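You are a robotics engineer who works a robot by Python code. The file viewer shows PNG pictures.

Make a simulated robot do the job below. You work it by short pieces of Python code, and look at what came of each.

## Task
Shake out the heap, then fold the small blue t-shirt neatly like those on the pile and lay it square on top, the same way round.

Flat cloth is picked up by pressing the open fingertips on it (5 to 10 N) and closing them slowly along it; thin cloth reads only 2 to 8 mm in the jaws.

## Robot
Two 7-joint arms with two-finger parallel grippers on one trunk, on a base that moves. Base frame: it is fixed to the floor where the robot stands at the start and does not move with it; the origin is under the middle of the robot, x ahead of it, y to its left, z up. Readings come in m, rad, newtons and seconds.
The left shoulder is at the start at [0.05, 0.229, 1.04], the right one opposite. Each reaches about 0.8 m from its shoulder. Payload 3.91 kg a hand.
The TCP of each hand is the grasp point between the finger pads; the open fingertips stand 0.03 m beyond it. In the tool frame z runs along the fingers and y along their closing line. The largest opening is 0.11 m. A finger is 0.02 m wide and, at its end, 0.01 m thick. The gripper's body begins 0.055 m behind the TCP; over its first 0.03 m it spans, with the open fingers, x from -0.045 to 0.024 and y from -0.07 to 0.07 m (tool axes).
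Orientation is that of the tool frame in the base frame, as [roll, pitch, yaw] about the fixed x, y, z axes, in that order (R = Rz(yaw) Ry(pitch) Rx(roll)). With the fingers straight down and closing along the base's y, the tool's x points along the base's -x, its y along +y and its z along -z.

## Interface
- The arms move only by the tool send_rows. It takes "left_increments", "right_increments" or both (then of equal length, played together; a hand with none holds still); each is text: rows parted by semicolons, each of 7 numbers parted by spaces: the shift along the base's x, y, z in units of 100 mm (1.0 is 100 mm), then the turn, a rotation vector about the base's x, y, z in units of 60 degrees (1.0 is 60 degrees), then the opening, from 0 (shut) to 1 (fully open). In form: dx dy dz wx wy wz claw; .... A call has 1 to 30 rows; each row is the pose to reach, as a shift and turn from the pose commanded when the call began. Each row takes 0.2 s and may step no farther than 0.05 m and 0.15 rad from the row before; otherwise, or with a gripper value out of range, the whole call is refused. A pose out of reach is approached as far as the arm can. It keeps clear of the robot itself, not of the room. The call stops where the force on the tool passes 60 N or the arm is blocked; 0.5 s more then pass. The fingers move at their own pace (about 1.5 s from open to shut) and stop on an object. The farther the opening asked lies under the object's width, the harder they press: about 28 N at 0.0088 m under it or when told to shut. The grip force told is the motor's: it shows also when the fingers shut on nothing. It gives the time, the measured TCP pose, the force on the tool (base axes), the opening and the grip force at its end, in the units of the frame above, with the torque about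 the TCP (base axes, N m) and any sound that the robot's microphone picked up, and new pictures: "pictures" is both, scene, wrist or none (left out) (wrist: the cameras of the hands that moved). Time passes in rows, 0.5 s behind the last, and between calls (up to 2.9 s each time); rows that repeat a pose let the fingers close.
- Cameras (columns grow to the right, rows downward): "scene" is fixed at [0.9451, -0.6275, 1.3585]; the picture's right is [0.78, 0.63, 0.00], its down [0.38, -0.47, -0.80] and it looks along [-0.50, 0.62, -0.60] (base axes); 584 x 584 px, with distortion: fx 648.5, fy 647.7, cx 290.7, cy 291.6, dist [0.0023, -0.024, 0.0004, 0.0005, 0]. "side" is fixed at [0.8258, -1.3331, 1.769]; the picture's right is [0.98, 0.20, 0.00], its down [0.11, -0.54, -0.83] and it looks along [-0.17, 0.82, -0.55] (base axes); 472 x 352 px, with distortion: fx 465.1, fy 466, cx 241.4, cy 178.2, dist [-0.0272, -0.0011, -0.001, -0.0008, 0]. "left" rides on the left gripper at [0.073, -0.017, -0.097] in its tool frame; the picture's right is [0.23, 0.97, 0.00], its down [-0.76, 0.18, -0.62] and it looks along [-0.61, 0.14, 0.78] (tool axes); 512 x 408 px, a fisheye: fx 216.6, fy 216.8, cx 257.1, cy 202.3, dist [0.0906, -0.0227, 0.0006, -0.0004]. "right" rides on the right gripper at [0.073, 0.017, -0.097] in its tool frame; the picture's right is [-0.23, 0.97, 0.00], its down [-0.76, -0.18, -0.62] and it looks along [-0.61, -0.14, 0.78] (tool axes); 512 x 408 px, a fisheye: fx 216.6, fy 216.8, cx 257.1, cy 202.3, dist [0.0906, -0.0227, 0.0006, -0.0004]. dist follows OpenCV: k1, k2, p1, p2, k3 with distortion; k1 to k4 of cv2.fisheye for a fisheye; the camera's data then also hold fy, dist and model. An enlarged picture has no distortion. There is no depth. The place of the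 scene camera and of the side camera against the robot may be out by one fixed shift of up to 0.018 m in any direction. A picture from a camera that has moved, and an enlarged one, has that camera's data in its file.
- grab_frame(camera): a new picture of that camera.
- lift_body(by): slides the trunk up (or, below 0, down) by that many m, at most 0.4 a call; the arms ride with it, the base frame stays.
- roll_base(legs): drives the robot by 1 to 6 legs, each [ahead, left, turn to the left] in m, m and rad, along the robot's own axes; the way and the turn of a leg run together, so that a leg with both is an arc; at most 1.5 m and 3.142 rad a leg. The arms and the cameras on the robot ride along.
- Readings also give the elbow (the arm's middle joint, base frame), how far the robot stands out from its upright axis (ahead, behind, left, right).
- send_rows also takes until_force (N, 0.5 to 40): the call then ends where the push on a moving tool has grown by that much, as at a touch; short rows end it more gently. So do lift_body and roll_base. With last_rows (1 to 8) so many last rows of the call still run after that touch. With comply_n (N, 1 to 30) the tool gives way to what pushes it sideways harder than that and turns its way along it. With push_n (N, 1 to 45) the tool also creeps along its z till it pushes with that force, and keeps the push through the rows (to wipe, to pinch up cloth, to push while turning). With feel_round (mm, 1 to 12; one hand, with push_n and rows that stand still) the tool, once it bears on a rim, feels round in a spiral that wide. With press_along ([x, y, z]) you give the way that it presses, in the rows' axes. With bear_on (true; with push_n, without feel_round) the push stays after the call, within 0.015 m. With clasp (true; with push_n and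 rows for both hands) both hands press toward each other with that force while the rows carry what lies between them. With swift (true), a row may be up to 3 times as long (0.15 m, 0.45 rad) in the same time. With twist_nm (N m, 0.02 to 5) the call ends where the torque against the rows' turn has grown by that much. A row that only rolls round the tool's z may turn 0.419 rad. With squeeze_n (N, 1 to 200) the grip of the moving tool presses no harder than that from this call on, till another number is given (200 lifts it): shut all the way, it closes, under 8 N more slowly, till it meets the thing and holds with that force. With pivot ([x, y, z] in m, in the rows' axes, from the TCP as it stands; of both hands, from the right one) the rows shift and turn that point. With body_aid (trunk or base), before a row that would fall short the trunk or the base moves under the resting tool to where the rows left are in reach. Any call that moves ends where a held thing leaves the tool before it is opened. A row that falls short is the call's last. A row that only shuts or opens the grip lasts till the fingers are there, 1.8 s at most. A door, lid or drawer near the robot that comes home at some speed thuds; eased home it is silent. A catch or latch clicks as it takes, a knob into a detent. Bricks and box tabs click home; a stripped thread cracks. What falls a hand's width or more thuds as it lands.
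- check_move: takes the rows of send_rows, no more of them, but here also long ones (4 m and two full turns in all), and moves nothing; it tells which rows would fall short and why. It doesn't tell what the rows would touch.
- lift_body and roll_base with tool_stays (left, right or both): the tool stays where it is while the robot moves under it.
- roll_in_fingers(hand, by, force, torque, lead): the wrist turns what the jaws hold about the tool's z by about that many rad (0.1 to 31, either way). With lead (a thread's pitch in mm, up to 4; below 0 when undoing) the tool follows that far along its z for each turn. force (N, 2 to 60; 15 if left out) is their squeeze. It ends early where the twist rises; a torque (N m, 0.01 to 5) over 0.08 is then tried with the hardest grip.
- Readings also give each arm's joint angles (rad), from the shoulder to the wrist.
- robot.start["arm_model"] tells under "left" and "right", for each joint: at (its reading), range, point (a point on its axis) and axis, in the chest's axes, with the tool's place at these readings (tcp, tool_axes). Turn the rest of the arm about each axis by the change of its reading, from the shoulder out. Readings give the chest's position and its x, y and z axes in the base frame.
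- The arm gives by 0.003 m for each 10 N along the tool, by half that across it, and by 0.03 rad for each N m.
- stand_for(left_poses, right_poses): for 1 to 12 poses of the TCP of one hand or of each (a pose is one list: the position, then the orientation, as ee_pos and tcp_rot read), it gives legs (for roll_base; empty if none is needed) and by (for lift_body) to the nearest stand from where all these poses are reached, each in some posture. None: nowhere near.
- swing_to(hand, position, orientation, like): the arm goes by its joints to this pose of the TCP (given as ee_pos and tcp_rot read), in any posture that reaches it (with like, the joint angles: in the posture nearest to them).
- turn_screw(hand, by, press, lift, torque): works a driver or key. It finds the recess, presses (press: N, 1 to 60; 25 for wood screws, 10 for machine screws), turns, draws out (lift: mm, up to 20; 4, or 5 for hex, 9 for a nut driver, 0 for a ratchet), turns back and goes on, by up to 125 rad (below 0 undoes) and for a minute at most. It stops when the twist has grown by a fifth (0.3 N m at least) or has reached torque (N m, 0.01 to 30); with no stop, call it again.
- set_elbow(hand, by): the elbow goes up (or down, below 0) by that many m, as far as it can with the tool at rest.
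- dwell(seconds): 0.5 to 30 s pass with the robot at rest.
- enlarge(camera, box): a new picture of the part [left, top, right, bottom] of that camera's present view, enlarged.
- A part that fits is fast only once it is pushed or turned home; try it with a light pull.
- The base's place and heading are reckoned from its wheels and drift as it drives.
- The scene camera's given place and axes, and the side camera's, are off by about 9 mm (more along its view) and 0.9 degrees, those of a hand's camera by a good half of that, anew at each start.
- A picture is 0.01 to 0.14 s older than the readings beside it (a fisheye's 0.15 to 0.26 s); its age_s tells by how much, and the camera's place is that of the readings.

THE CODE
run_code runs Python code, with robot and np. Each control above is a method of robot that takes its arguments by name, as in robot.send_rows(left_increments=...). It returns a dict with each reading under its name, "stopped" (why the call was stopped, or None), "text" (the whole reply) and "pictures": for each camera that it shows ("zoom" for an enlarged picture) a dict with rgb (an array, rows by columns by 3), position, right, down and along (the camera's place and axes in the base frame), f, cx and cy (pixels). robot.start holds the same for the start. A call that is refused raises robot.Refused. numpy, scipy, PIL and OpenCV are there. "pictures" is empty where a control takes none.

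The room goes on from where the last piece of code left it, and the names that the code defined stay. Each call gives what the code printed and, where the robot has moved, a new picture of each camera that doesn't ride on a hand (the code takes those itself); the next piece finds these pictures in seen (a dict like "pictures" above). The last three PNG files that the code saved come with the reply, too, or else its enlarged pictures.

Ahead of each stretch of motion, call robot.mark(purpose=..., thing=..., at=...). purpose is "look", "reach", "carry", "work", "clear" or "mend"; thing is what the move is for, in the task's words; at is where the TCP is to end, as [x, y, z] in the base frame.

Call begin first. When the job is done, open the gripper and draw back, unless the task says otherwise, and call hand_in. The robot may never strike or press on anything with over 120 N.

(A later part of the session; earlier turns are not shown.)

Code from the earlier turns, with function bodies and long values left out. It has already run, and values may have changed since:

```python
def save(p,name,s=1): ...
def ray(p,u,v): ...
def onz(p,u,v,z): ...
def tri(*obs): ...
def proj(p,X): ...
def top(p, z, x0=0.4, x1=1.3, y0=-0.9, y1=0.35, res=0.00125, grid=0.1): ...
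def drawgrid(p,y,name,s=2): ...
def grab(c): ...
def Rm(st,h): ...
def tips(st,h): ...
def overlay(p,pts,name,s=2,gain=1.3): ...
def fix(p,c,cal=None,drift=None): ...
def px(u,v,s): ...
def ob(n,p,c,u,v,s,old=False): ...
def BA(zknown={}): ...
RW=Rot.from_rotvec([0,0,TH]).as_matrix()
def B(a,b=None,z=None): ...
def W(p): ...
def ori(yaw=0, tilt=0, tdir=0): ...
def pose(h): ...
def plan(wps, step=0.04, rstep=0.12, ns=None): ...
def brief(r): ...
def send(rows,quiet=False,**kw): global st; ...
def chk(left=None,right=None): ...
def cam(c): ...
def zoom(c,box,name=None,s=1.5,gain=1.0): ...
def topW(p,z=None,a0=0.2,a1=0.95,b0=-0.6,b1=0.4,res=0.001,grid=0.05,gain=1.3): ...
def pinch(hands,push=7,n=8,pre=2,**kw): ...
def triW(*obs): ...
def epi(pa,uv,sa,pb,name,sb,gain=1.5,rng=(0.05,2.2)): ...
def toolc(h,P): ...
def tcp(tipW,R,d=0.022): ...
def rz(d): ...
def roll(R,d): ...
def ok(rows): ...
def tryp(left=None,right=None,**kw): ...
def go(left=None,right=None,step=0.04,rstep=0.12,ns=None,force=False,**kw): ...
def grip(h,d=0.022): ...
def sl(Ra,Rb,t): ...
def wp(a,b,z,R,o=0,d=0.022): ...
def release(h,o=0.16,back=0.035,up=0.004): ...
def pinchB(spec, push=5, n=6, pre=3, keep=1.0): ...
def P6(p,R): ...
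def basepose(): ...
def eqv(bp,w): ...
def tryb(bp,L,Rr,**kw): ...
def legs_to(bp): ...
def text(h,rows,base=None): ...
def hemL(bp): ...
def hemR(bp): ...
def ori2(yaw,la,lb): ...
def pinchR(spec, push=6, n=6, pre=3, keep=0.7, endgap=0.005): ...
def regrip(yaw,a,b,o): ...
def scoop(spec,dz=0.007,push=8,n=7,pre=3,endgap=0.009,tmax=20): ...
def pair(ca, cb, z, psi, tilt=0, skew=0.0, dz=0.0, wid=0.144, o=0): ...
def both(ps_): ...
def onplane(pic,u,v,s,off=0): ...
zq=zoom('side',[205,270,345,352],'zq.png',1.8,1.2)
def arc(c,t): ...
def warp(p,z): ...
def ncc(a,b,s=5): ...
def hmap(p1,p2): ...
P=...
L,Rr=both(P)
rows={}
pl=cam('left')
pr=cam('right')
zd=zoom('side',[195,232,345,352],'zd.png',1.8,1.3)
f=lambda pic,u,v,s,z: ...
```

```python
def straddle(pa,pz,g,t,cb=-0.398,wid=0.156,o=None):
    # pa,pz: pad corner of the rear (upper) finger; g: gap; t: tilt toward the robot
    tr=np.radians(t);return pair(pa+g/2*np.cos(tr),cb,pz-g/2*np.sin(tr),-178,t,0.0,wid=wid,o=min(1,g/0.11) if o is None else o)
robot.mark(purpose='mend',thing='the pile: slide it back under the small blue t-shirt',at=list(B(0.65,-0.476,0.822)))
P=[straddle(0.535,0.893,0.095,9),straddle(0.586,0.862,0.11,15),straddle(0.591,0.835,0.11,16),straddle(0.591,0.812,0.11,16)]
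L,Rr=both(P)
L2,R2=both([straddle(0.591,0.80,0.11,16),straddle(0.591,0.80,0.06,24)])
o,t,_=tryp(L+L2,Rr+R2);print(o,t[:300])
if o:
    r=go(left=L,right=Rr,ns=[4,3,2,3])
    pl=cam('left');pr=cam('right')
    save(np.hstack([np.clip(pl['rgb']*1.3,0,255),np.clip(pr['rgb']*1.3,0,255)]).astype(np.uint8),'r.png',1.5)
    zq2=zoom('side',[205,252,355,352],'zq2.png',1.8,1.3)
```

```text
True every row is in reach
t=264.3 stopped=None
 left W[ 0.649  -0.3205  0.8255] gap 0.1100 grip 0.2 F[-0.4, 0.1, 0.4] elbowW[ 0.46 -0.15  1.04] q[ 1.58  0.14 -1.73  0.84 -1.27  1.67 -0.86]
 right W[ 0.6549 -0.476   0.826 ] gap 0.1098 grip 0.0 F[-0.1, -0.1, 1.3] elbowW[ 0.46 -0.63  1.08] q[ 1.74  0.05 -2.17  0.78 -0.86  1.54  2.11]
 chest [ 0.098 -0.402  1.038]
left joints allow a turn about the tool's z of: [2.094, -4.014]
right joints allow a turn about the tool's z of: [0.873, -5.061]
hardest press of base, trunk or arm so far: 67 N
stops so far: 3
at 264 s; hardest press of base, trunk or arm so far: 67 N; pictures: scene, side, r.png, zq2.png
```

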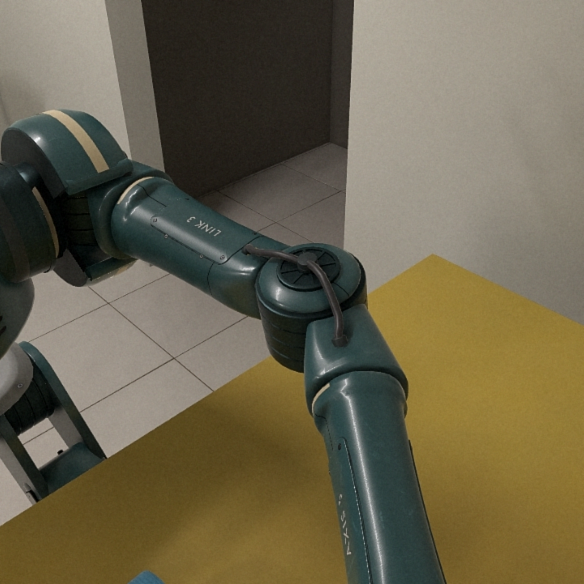

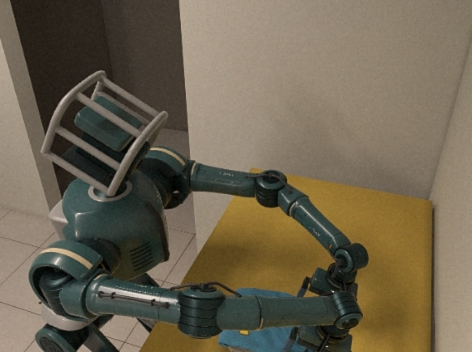

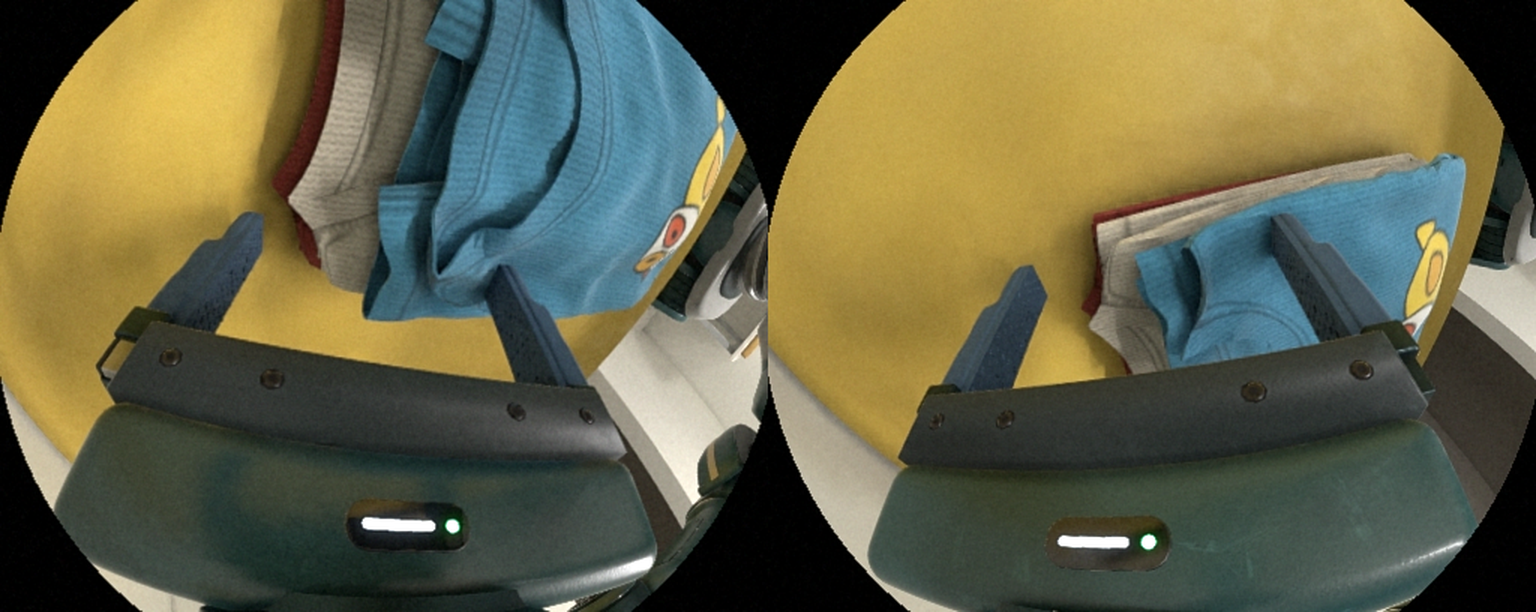

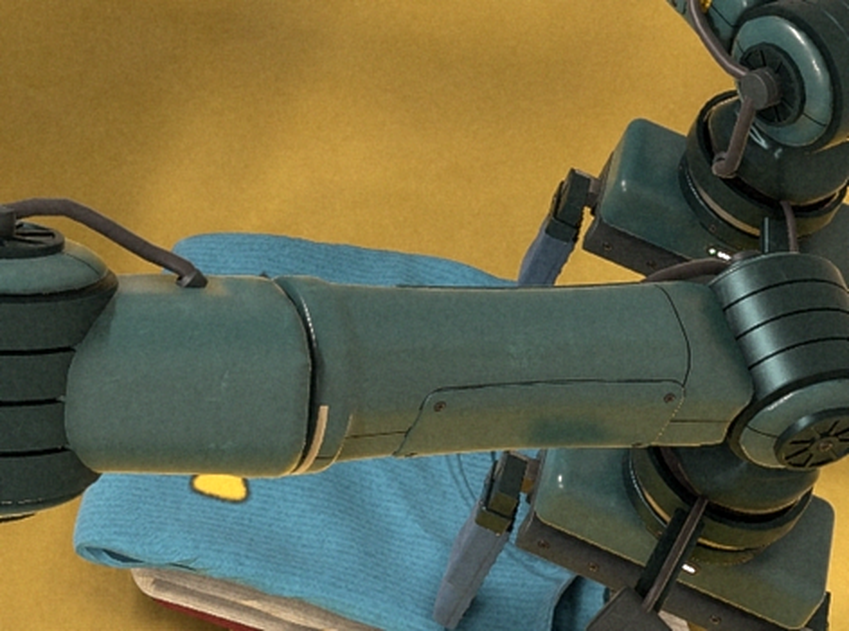

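```python
P=[straddle(0.591,0.812,0.11,16)]*3+[straddle(0.591,0.812,0.11-0.030*f,16+3.5*f) for f in np.linspace(0,1,7)[1:]]
L,Rr=both(P+[P[-1]])
r=send({'left':L,'right':Rr},push_n=4)
pl=cam('left');pr=cam('right')
save(np.hstack([np.clip(pl['rgb']*1.3,0,255),np.clip(pr['rgb']*1.3,0,255)]).astype(np.uint8),'r.png',1.5)
zq3=zoom('side',[205,252,355,352],'zq3.png',1.8,1.3)
```

```text
t=266.7 stopped=None
 left W[ 0.6349 -0.3194  0.8222] gap 0.0818 grip 6.2 F[1.8, 1.0, 0.4] elbowW[ 0.46 -0.14  1.03] q[ 1.57  0.15 -1.72  0.84 -1.24  1.72 -0.84]
 right W[ 0.6399 -0.4758  0.8233] gap 0.0803 grip 0.4 F[-0.5, -0.4, 2.3] elbowW[ 0.46 -0.63  1.08] q[ 1.74  0.05 -2.17  0.81 -0.84  1.57  2.14]
 chest [ 0.099 -0.402  1.037]
left joints allow a turn about the tool's z of: [2.094, -4.014]
right joints allow a turn about the tool's z of: [0.873, -5.236]
hardest press of base, trunk or arm so far: 67 N
stops so far: 3
at 268 s; hardest press of base, trunk or arm so far: 67 N; pictures: scene, side, r.png, zq3.png
```

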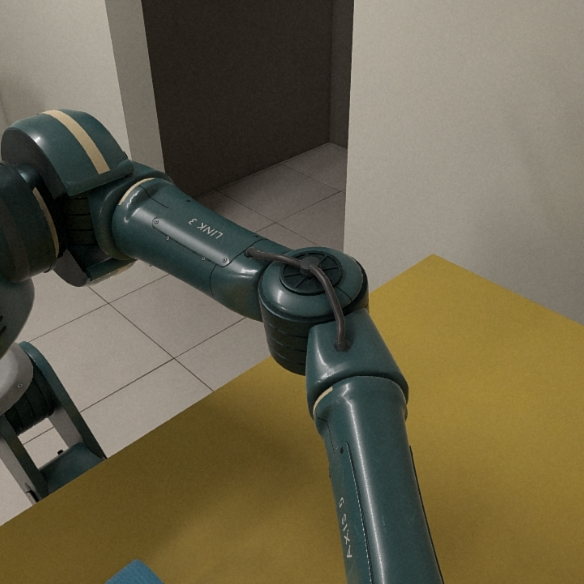

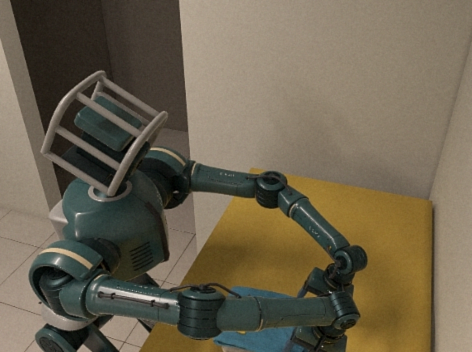

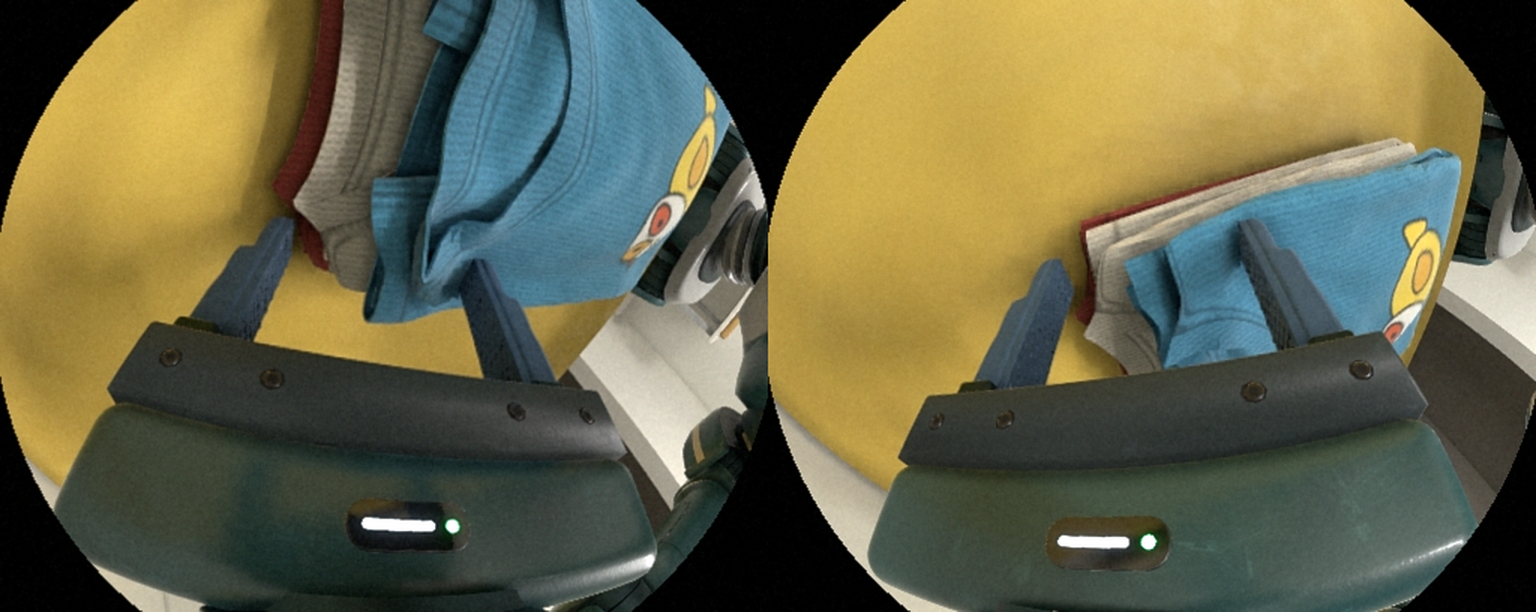

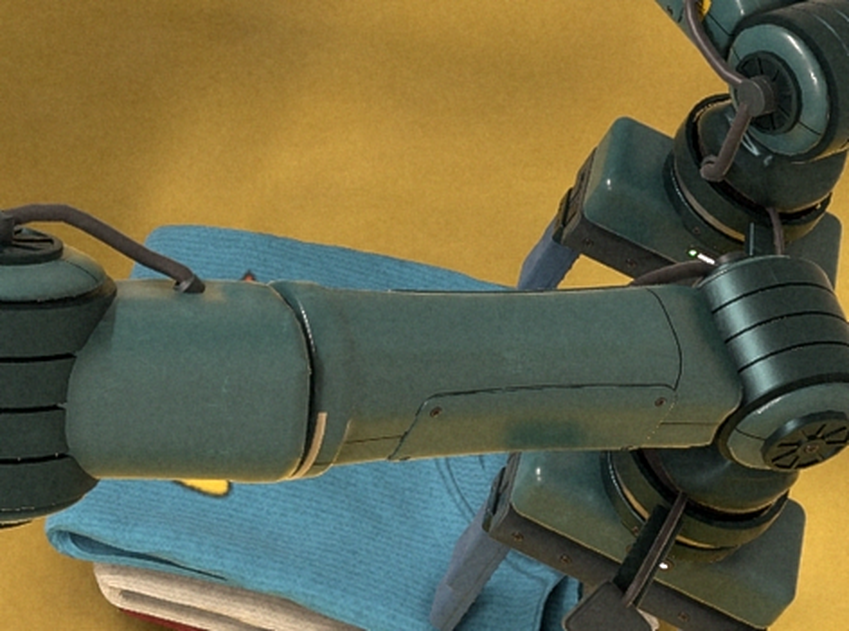

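```python
robot.mark(purpose='mend',thing='small blue t-shirt: square its fold edge on the pile',at=list(B(0.36,-0.48,0.88)))
P=[straddle(0.592,0.818,0.088,19),straddle(0.592,0.862,0.088,16),pair(0.56,-0.40,0.882,-178,8,0,wid=0.152,o=0.6),pair(0.43,-0.406,0.885,-178,0,0,wid=0.146,o=0.35),pair(0.362,-0.408,0.865,-178,0,0,wid=0.146,o=0.2)]
L,Rr=both(P)
r=go(left=L,right=Rr,ns=[2,2,3,4,3])
pl=cam('left');pr=cam('right')
save(np.hstack([np.clip(pl['rgb']*1.3,0,255),np.clip(pr['rgb']*1.3,0,255)]).astype(np.uint8),'r.png',1.5)
zq3=zoom('side',[205,270,345,352],'zq3.png',1.8,1.3)
save(np.hstack([topW(pl,z=0.81,a0=0.37,a1=0.71,b0=-0.54,b1=-0.26,res=0.0006),topW(pr,z=0.81,a0=0.37,a1=0.71,b0=-0.54,b1=-0.26,res=0.0006)]),'t.png',1.3)
```

```text
t=270.9 stopped=None
 left W[ 0.3592 -0.3353  0.8953] gap 0.0222 grip 0.0 F[-0.3, -0.3, 0.0] elbowW[ 0.42 -0.04  1.12] q[ 1.87  0.49 -1.64  2.37 -1.35  1.44  0.31]
 right W[ 0.3643 -0.4806  0.8945] gap 0.0225 grip 0.1 F[0.3, -0.1, 0.5] elbowW[ 0.33 -0.7   1.28] q[ 2.55  0.3  -2.25  2.37 -0.94  0.82  3.02]
 chest [ 0.099 -0.402  1.038]
left joints allow a turn about the tool's z of: [3.316, -3.84]
right joints allow a turn about the tool's z of: [0.873, -6.283]
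hardest press of base, trunk or arm so far: 67 N
stops so far: 3
at 271 s; hardest press of base, trunk or arm so far: 67 N; pictures: scene, side, r.png, zq3.png, t.png
```

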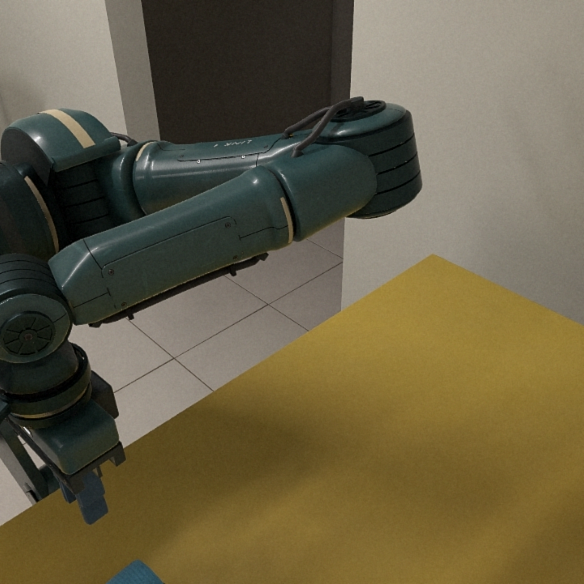

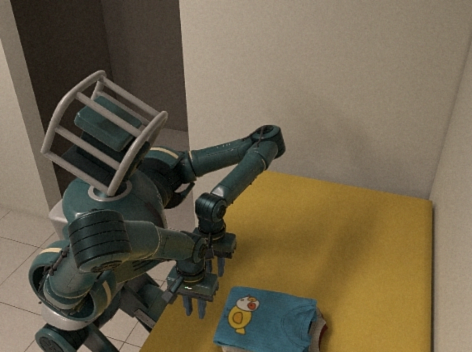

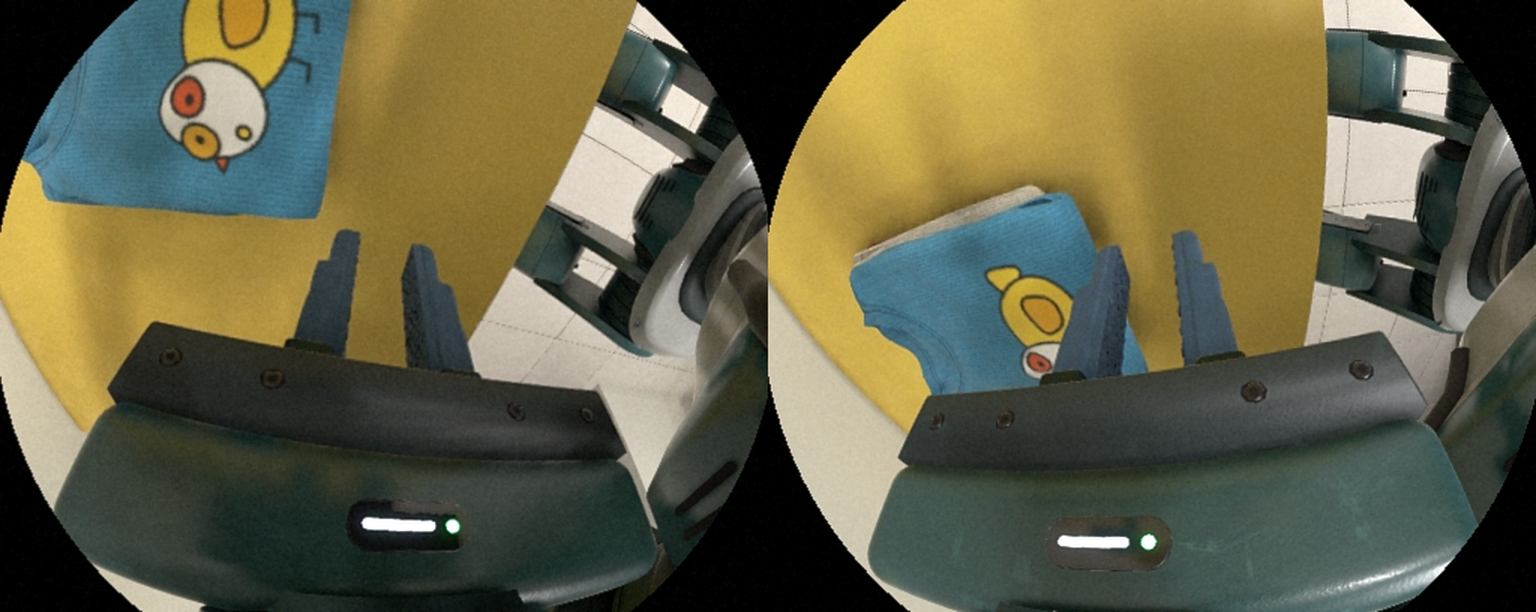

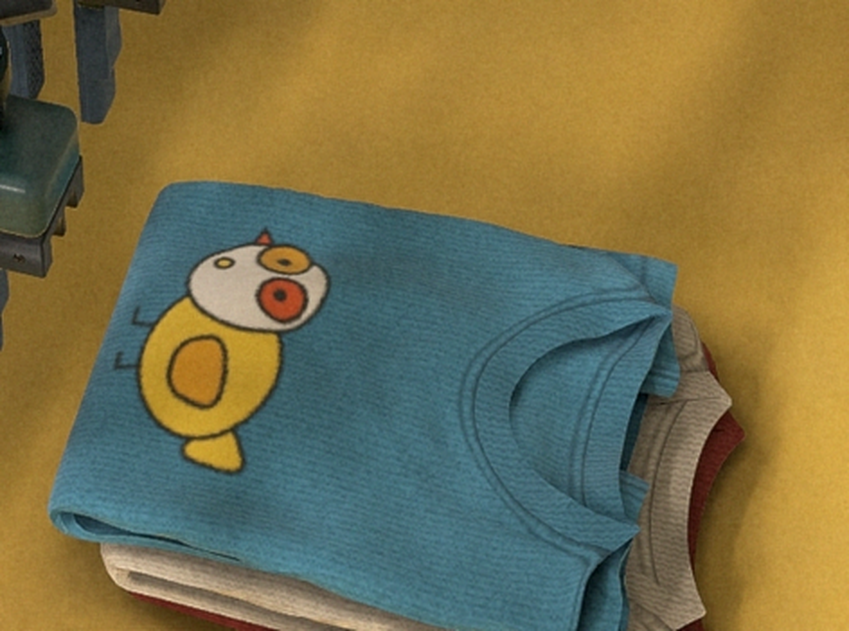

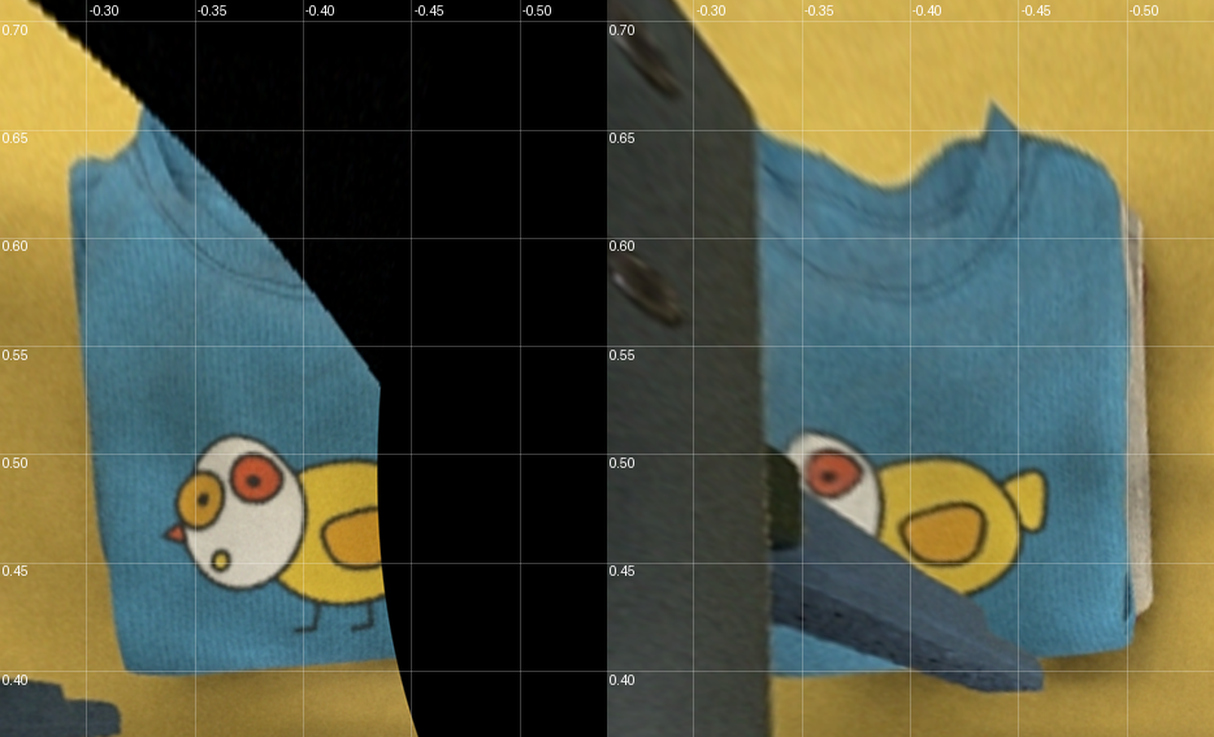

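```python
old=np.array([f(zq,710,398,1.8,0.785),f(zq,671,606,1.8,0.785),f(zq,724,432,1.8,0.765),f(zq,102,548,1.8,0.785)])[:,:2]
new=np.array([f(zq3,732,401,1.8,0.785),f(zq3,705,616,1.8,0.785),f(zq3,745,434,1.8,0.765),f(zq3,128,577,1.8,0.785)])[:,:2]
print(new-old)
def fit2(o,n):
    oc,nc=o.mean(0),n.mean(0);M=(o-oc).T@(n-nc);an=np.arctan2(M[0,1]-M[1,0],M[0,0]+M[1,1]);Q=np.array([[np.cos(an),-np.sin(an)],[np.sin(an),np.cos(an)]]);return np.degrees(an),(lambda p:(np.array(p)-oc)@Q.T+nc)
an,T=fit2(old,new);print('turn',an)
print('pile now: centre',T([0.535,-0.401]),'near L',T([0.414,-0.311]),'near R',T([0.417,-0.498]),'far L',T([0.63,-0.30]),'far R',T([0.64,-0.497]))
zr=zoom('right',[40,100,270,290],'zr.png',2.0,1.3)
for n_,o in dict(eye=((pl,189,99,1.5),(pr,1043-768,364,1.5),(zq3,281,296,1.8)),cornR=((pr,1070-768,196,1.5),(zq3,53,520,1.8)),cornL=((pl,318,217,1.5),(zq3,165,184,1.8)),tipR=((pr,864-768,326,1.5),(zq3,639,526,1.8)),tipL=((pl,22,160,1.5),(zq3,671,308,1.8)),hemL=((pl,47,200,1.5),(zq3,677,265,1.8))).items(): print(n_,triW(*o))
```

```text
[[ 9.20e-03  1.50e-03]
 [ 1.38e-02 -1.00e-04]
 [ 8.80e-03  2.00e-03]
 [ 1.47e-02 -9.40e-03]]
turn 2.516084499365464
pile now: centre [ 0.54656058 -0.40551659] near L [ 0.42172625 -0.32091524] near R [ 0.43293263 -0.50760326] far L [ 0.63703511 -0.30044348] far R [ 0.65567374 -0.49681456]
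eye (array([ 0.4753, -0.3803,  0.8287]), [0.0014, 0.0011, 0.0003])
cornR (array([ 0.4149, -0.4958,  0.7992]), [0.0004, 0.0004])
cornL (array([ 0.3997, -0.3169,  0.8061]), [0.0001, 0.0001])
tipR (array([ 0.6427, -0.4433,  0.8231]), [0.0016, 0.0016])
tipL (array([ 0.6341, -0.3327,  0.8272]), [0.0, 0.0])
hemL (array([ 0.6309, -0.2935,  0.8116]), [0.0008, 0.0008])
at 271 s; hardest press of base, trunk or arm so far: 67 N; pictures: zr.png
```

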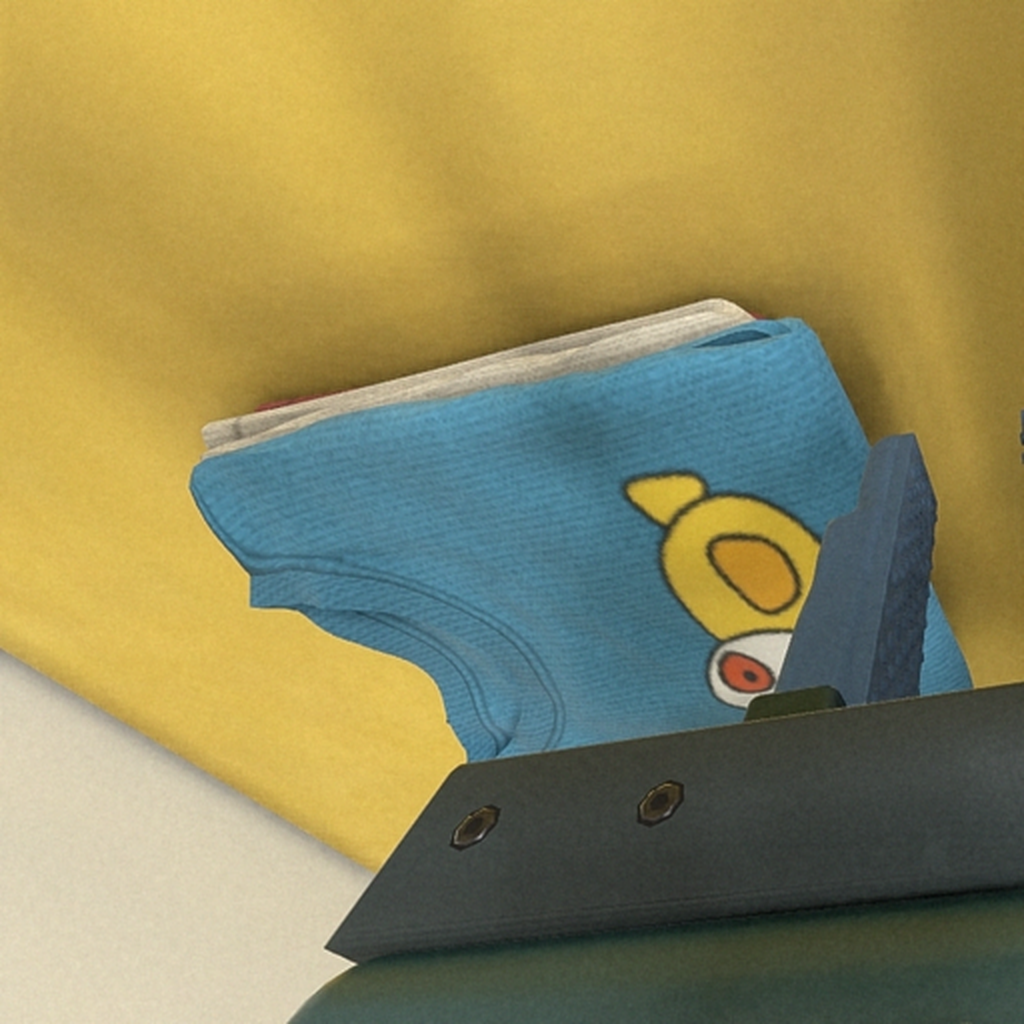

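```python
robot.mark(purpose='mend',thing='small blue t-shirt: square its fold edge on the pile',at=list(B(0.412,-0.486,0.827)))
P=[pair(0.364,-0.407,0.825,-177,0,0,wid=0.146,o=0.2),pair(0.371,-0.407,0.794,-176,0,0,wid=0.146,o=0.2),pair(0.384,-0.408,0.790,-176,0,0,wid=0.146,o=0.2),pair(0.407,-0.414,0.797,-176,0,0,wid=0.146,o=0.2)]
L,Rr=both(P)
r=go(left=L,right=Rr,ns=[2,2,2,5])
pl=cam('left');pr=cam('right')
save(np.hstack([np.clip(pl['rgb']*1.3,0,255),np.clip(pr['rgb']*1.3,0,255)]).astype(np.uint8),'r.png',1.5)
zq4=zoom('side',[205,270,345,352],'zq4.png',1.8,1.3)
```

```text
t=273.9 stopped=None
 left W[ 0.4016 -0.3408  0.8276] gap 0.0220 grip 0.1 F[-0.4, 0.1, 0.1] elbowW[ 0.43 -0.05  1.08] q[ 1.75  0.47 -1.81  2.22 -1.53  1.35  0.22]
 right W[ 0.4129 -0.4867  0.8267] gap 0.0222 grip 0.1 F[-0.1, 0.1, 0.7] elbowW[ 0.37 -0.66  1.26] q[ 2.42  0.14 -2.49  2.24 -1.    0.6   2.88]
 chest [ 0.098 -0.402  1.036]
left joints allow a turn about the tool's z of: [3.142, -2.793]
right joints allow a turn about the tool's z of: [0.175, -6.109]
hardest press of base, trunk or arm so far: 67 N
stops so far: 3
at 274 s; hardest press of base, trunk or arm so far: 67 N; pictures: scene, side, r.png, zq4.png
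```

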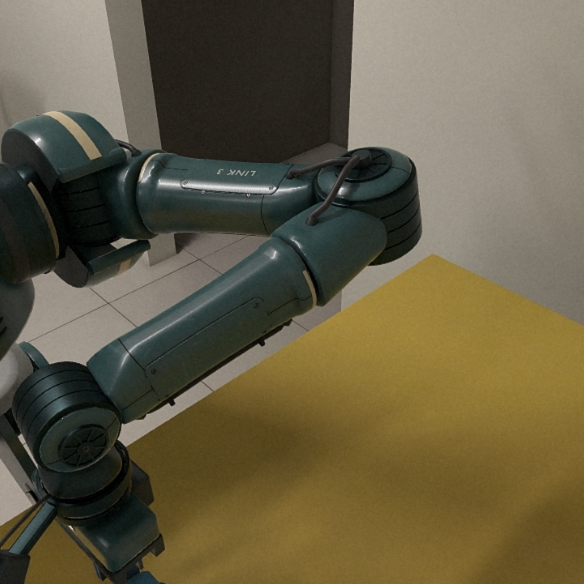

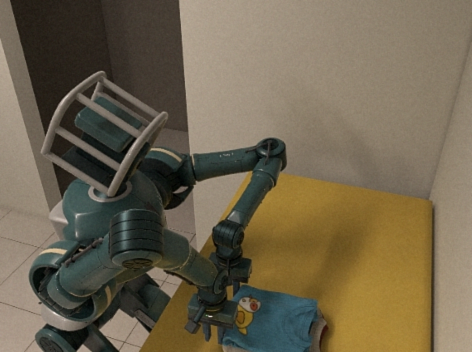

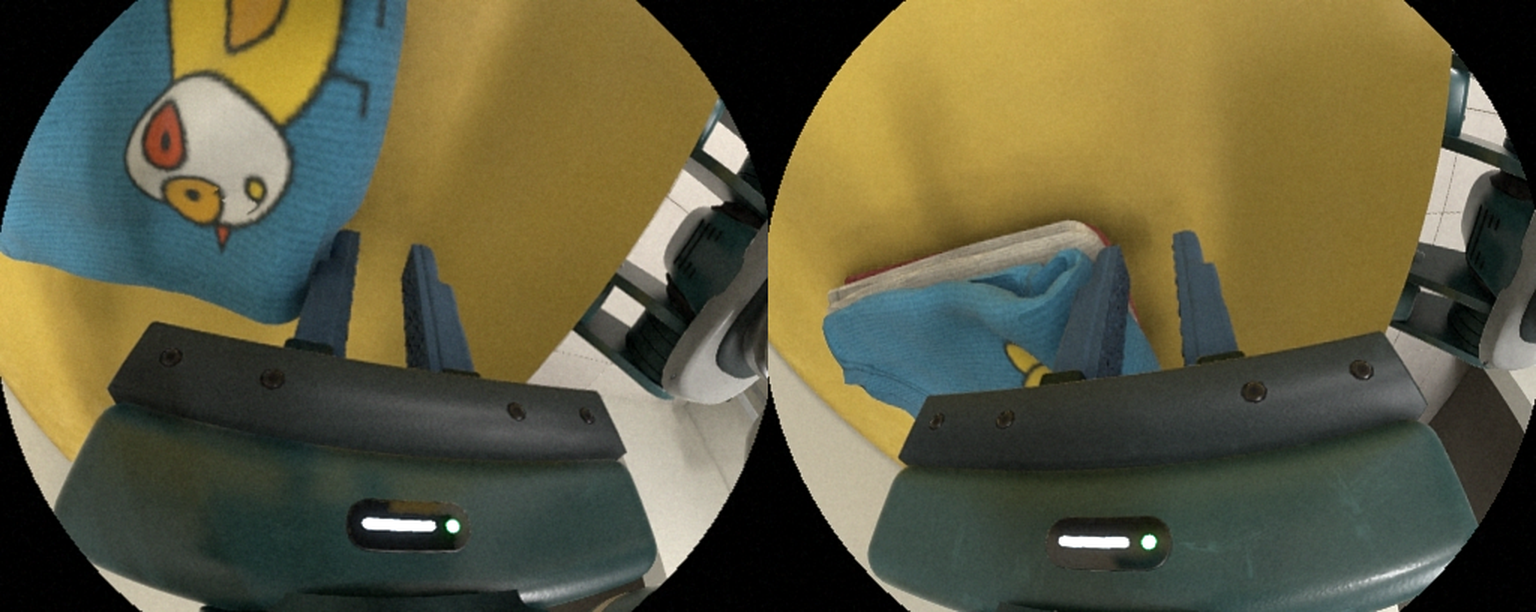

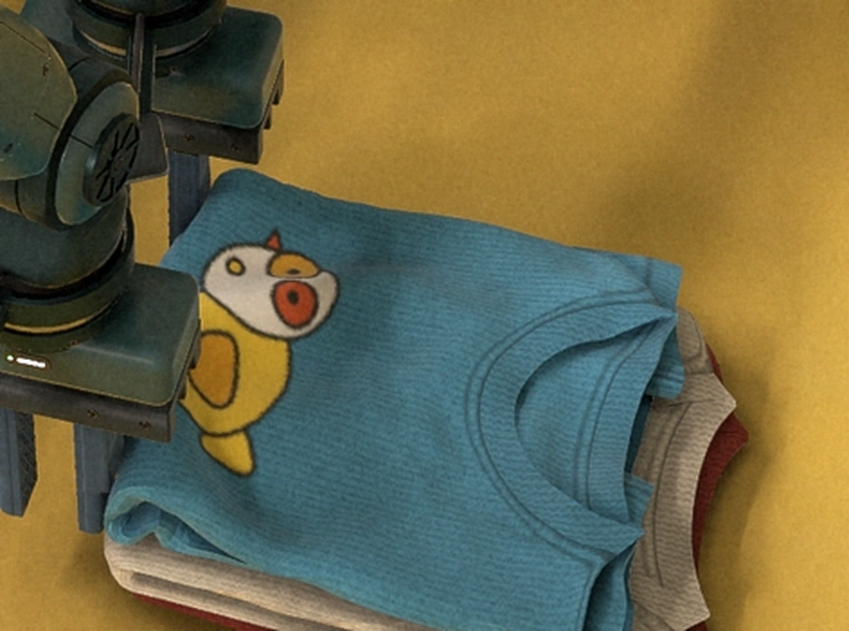

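```python
robot.mark(purpose='mend',thing='small blue t-shirt: square it on the pile',at=list(B(0.40,-0.486,0.90)))
P=[pair(0.388,-0.411,0.805,-176,0,0,wid=0.146,o=0.2),pair(0.386,-0.409,0.84,-176,0,0,wid=0.146,o=0.3),pair(0.395,-0.408,0.875,-176,0,0,wid=0.148,o=0.45)]
L,Rr=both(P)
r=go(left=L,right=Rr,ns=[2,2,2])
pl=cam('left');pr=cam('right')
save(np.hstack([np.clip(pl['rgb']*1.3,0,255),np.clip(pr['rgb']*1.3,0,255)]).astype(np.uint8),'r.png',1.5)
zq4=zoom('side',[205,270,345,352],'zq4.png',1.8,1.3)
```

```text
t=275.6 stopped=None
 left W[ 0.3899 -0.3348  0.9052] gap 0.0493 grip 0.1 F[-0.3, -0.2, 0.0] elbowW[ 0.41 -0.04  1.12] q[ 1.88  0.52 -1.64  2.26 -1.31  1.47  0.21]
 right W[ 0.3994 -0.4817  0.9056] gap 0.0490 grip 0.1 F[-0.1, -0.4, 0.7] elbowW[ 0.32 -0.7   1.29] q[ 2.59  0.28 -2.33  2.26 -0.82  0.84  2.78]
 chest [ 0.098 -0.402  1.036]
left joints allow a turn about the tool's z of: [3.142, -3.84]
right joints allow a turn about the tool's z of: [0.698, -6.109]
hardest press of base, trunk or arm so far: 67 N
stops so far: 3
at 276 s; hardest press of base, trunk or arm so far: 67 N; pictures: scene, side, r.png, zq4.png
```

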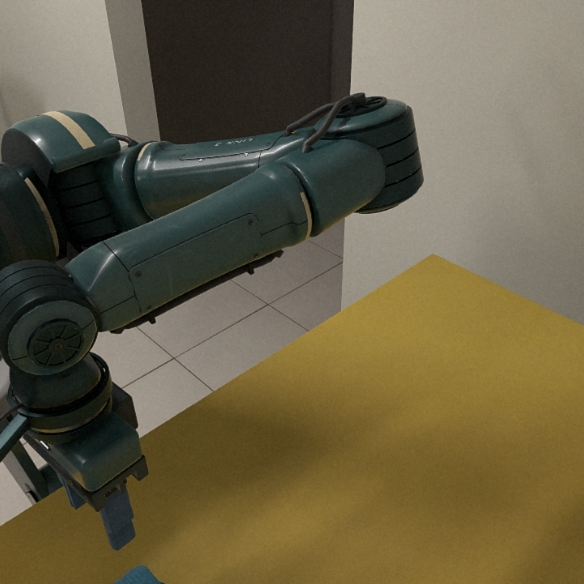

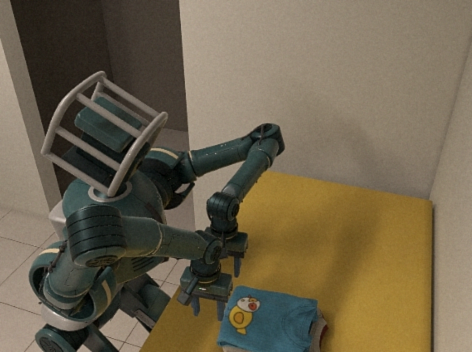

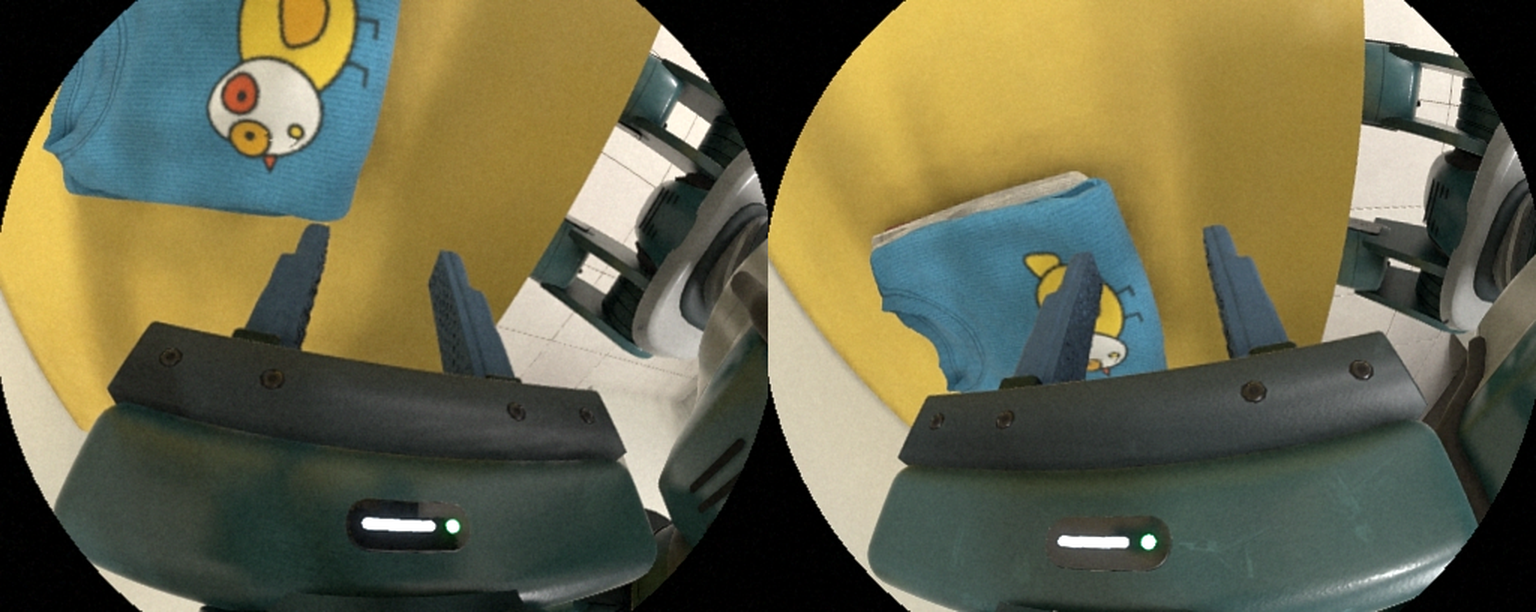

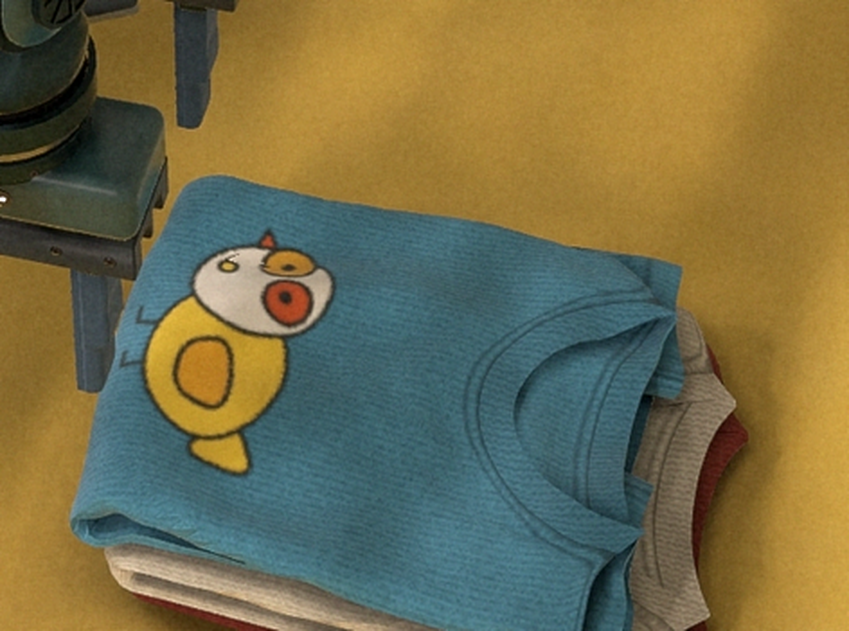

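```python
def straddle(pa,pz,g,t,cb=-0.397,wid=0.152,psi=-176):
    tr=np.radians(t);return pair(pa+g/2*np.cos(tr),cb,pz-g/2*np.sin(tr),psi,t,0.0,wid=wid,o=min(1,g/0.11))
robot.mark(purpose='mend',thing='small blue t-shirt: draw it square on the pile',at=list(B(0.64,-0.473,0.82)))
P=[straddle(0.49,0.888,0.09,7),straddle(0.568,0.866,0.11,15),straddle(0.577,0.835,0.11,16),straddle(0.577,0.810,0.11,16)]
L,Rr=both(P)
L2,R2=both([straddle(0.577,0.80,0.11,16),straddle(0.597,0.80,0.07,21,psi=-178),straddle(0.60,0.86,0.08,15,psi=-178)])
o,t,_=tryp(L+L2,Rr+R2);print(o,t[:300])
if o:
    r=go(left=L,right=Rr,ns=[4,3,2,2],quiet=True)
    r=send({h:[(*pose(h),1.0)]*5 for h in('left','right')},push_n=4.5)
    pl=cam('left');pr=cam('right')
    save(np.hstack([np.clip(pl['rgb']*1.3,0,255),np.clip(pr['rgb']*1.3,0,255)]).astype(np.uint8),'r.png',1.5)
```

```text
True every row is in reach
t=279.6 stopped=None
 left W[ 0.6325 -0.3207  0.8215] gap 0.1095 grip 0.2 F[0.8, -0.2, 4.0] elbowW[ 0.45 -0.13  1.04] q[ 1.58  0.21 -1.72  0.98 -1.27  1.64 -0.74]
 right W[ 0.6429 -0.4724  0.8205] gap 0.1100 grip 0.0 F[0.5, -0.2, 3.4] elbowW[ 0.46 -0.63  1.08] q[ 1.75  0.06 -2.18  0.86 -0.87  1.5   2.13]
 chest [ 0.098 -0.402  1.038]
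left joints allow a turn about the tool's z of: [2.269, -3.84]
right joints allow a turn about the tool's z of: [0.873, -5.236]
hardest press of base, trunk or arm so far: 67 N
stops so far: 3
at 280 s; hardest press of base, trunk or arm so far: 67 N; pictures: scene, side, r.png
```

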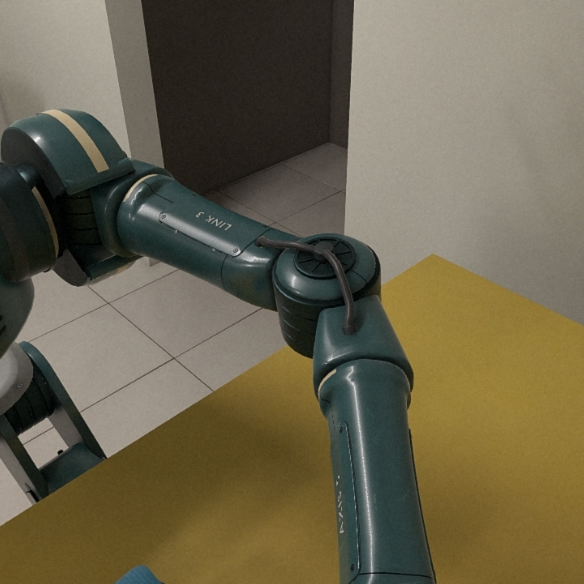

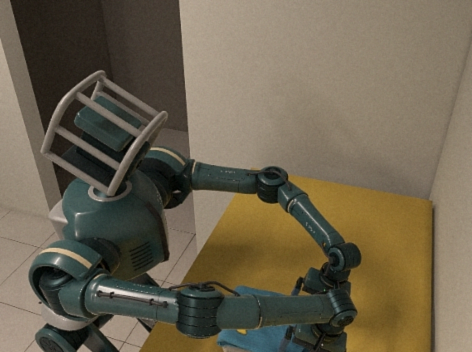

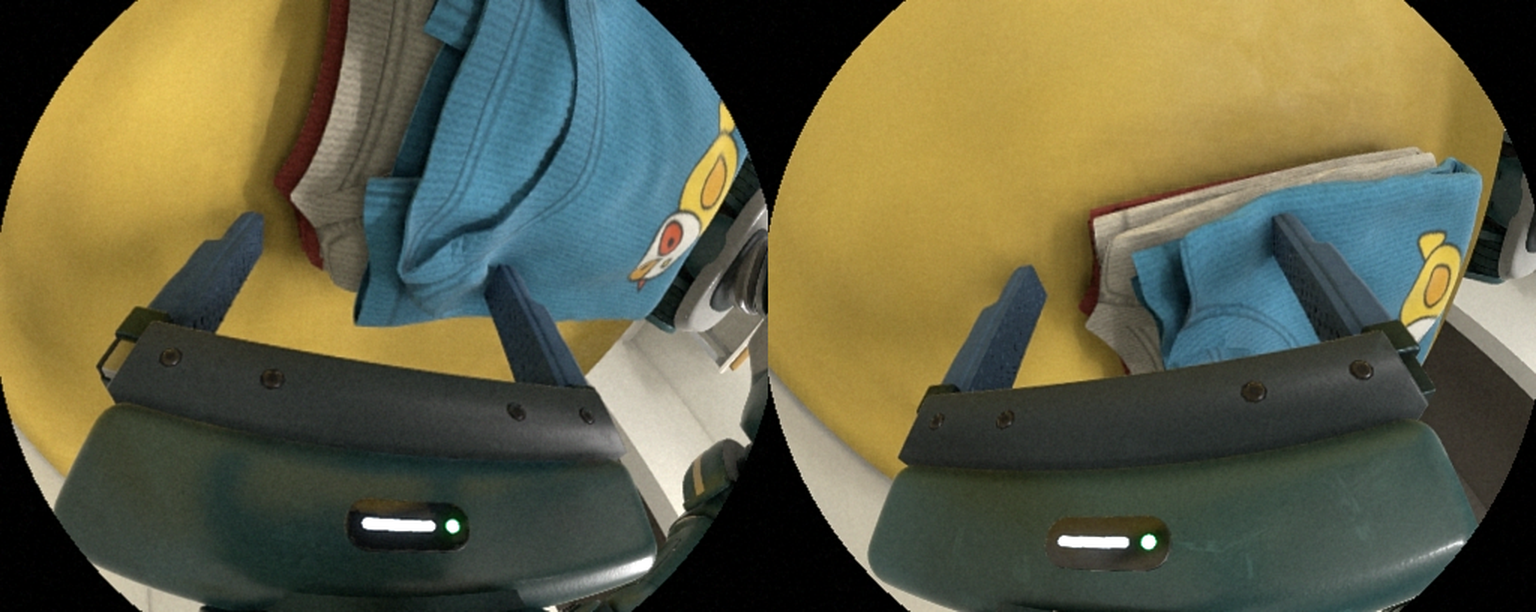

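```python
rows={};n_=np.array([np.cos(np.radians(-176)),np.sin(np.radians(-176)),0])
for h,yaw,dr,ge in(('left',94,0.021,0.070),('right',-266,0.020,0.0645)):
    p,R=pose(h);v=RW@n_;y=R[:,1]*np.sign(R[:,1]@v);Pc=p+R[:,2]*0.03+y*0.055;w=[]
    for f_g,f_r in((0.14,0),(0.28,0.02),(0.42,0.2),(0.56,0.4),(0.7,0.6),(0.85,0.8),(1,1),(1,1)):
        g=0.11+(ge-0.11)*f_g;Q=ori(yaw,16+5*f_g,-176);y=Q[:,1]*np.sign(Q[:,1]@v)
        w.append((Pc-v*dr*f_r-np.array([0,0,0.0005])-y*g/2-Q[:,2]*0.03,Q,g/0.11))
    rows[h]=w
o,t=ok(rows);print(o,t[:200])
if o:
    r=send(rows)
    pl=cam('left');pr=cam('right')
    save(np.hstack([np.clip(pl['rgb']*1.3,0,255),np.clip(pr['rgb']*1.3,0,255)]).astype(np.uint8),'r.png',1.5)
    zq5=zoom('side',[205,270,345,352],'zq5.png',1.8,1.3)
```

```text
True every row is in reach
t=281.5 stopped=None
 left W[ 0.6343 -0.3203  0.8227] gap 0.0717 grip 4.6 F[-1.2, 0.9, 4.1] elbowW[ 0.46 -0.15  1.03] q[ 1.56  0.14 -1.72  0.8  -1.23  1.74 -0.83]
 right W[ 0.6418 -0.4732  0.8224] gap 0.0673 grip 6.4 F[1.3, -1.6, 0.1] elbowW[ 0.46 -0.62  1.07] q[ 1.71  0.01 -2.17  0.72 -0.83  1.62  2.08]
 chest [ 0.098 -0.402  1.038]
left joints allow a turn about the tool's z of: [2.094, -4.014]
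right joints allow a turn about the tool's z of: [1.047, -5.061]
hardest press of base, trunk or arm so far: 67 N
stops so far: 3
at 282 s; hardest press of base, trunk or arm so far: 67 N; pictures: scene, side, r.png, zq5.png
```

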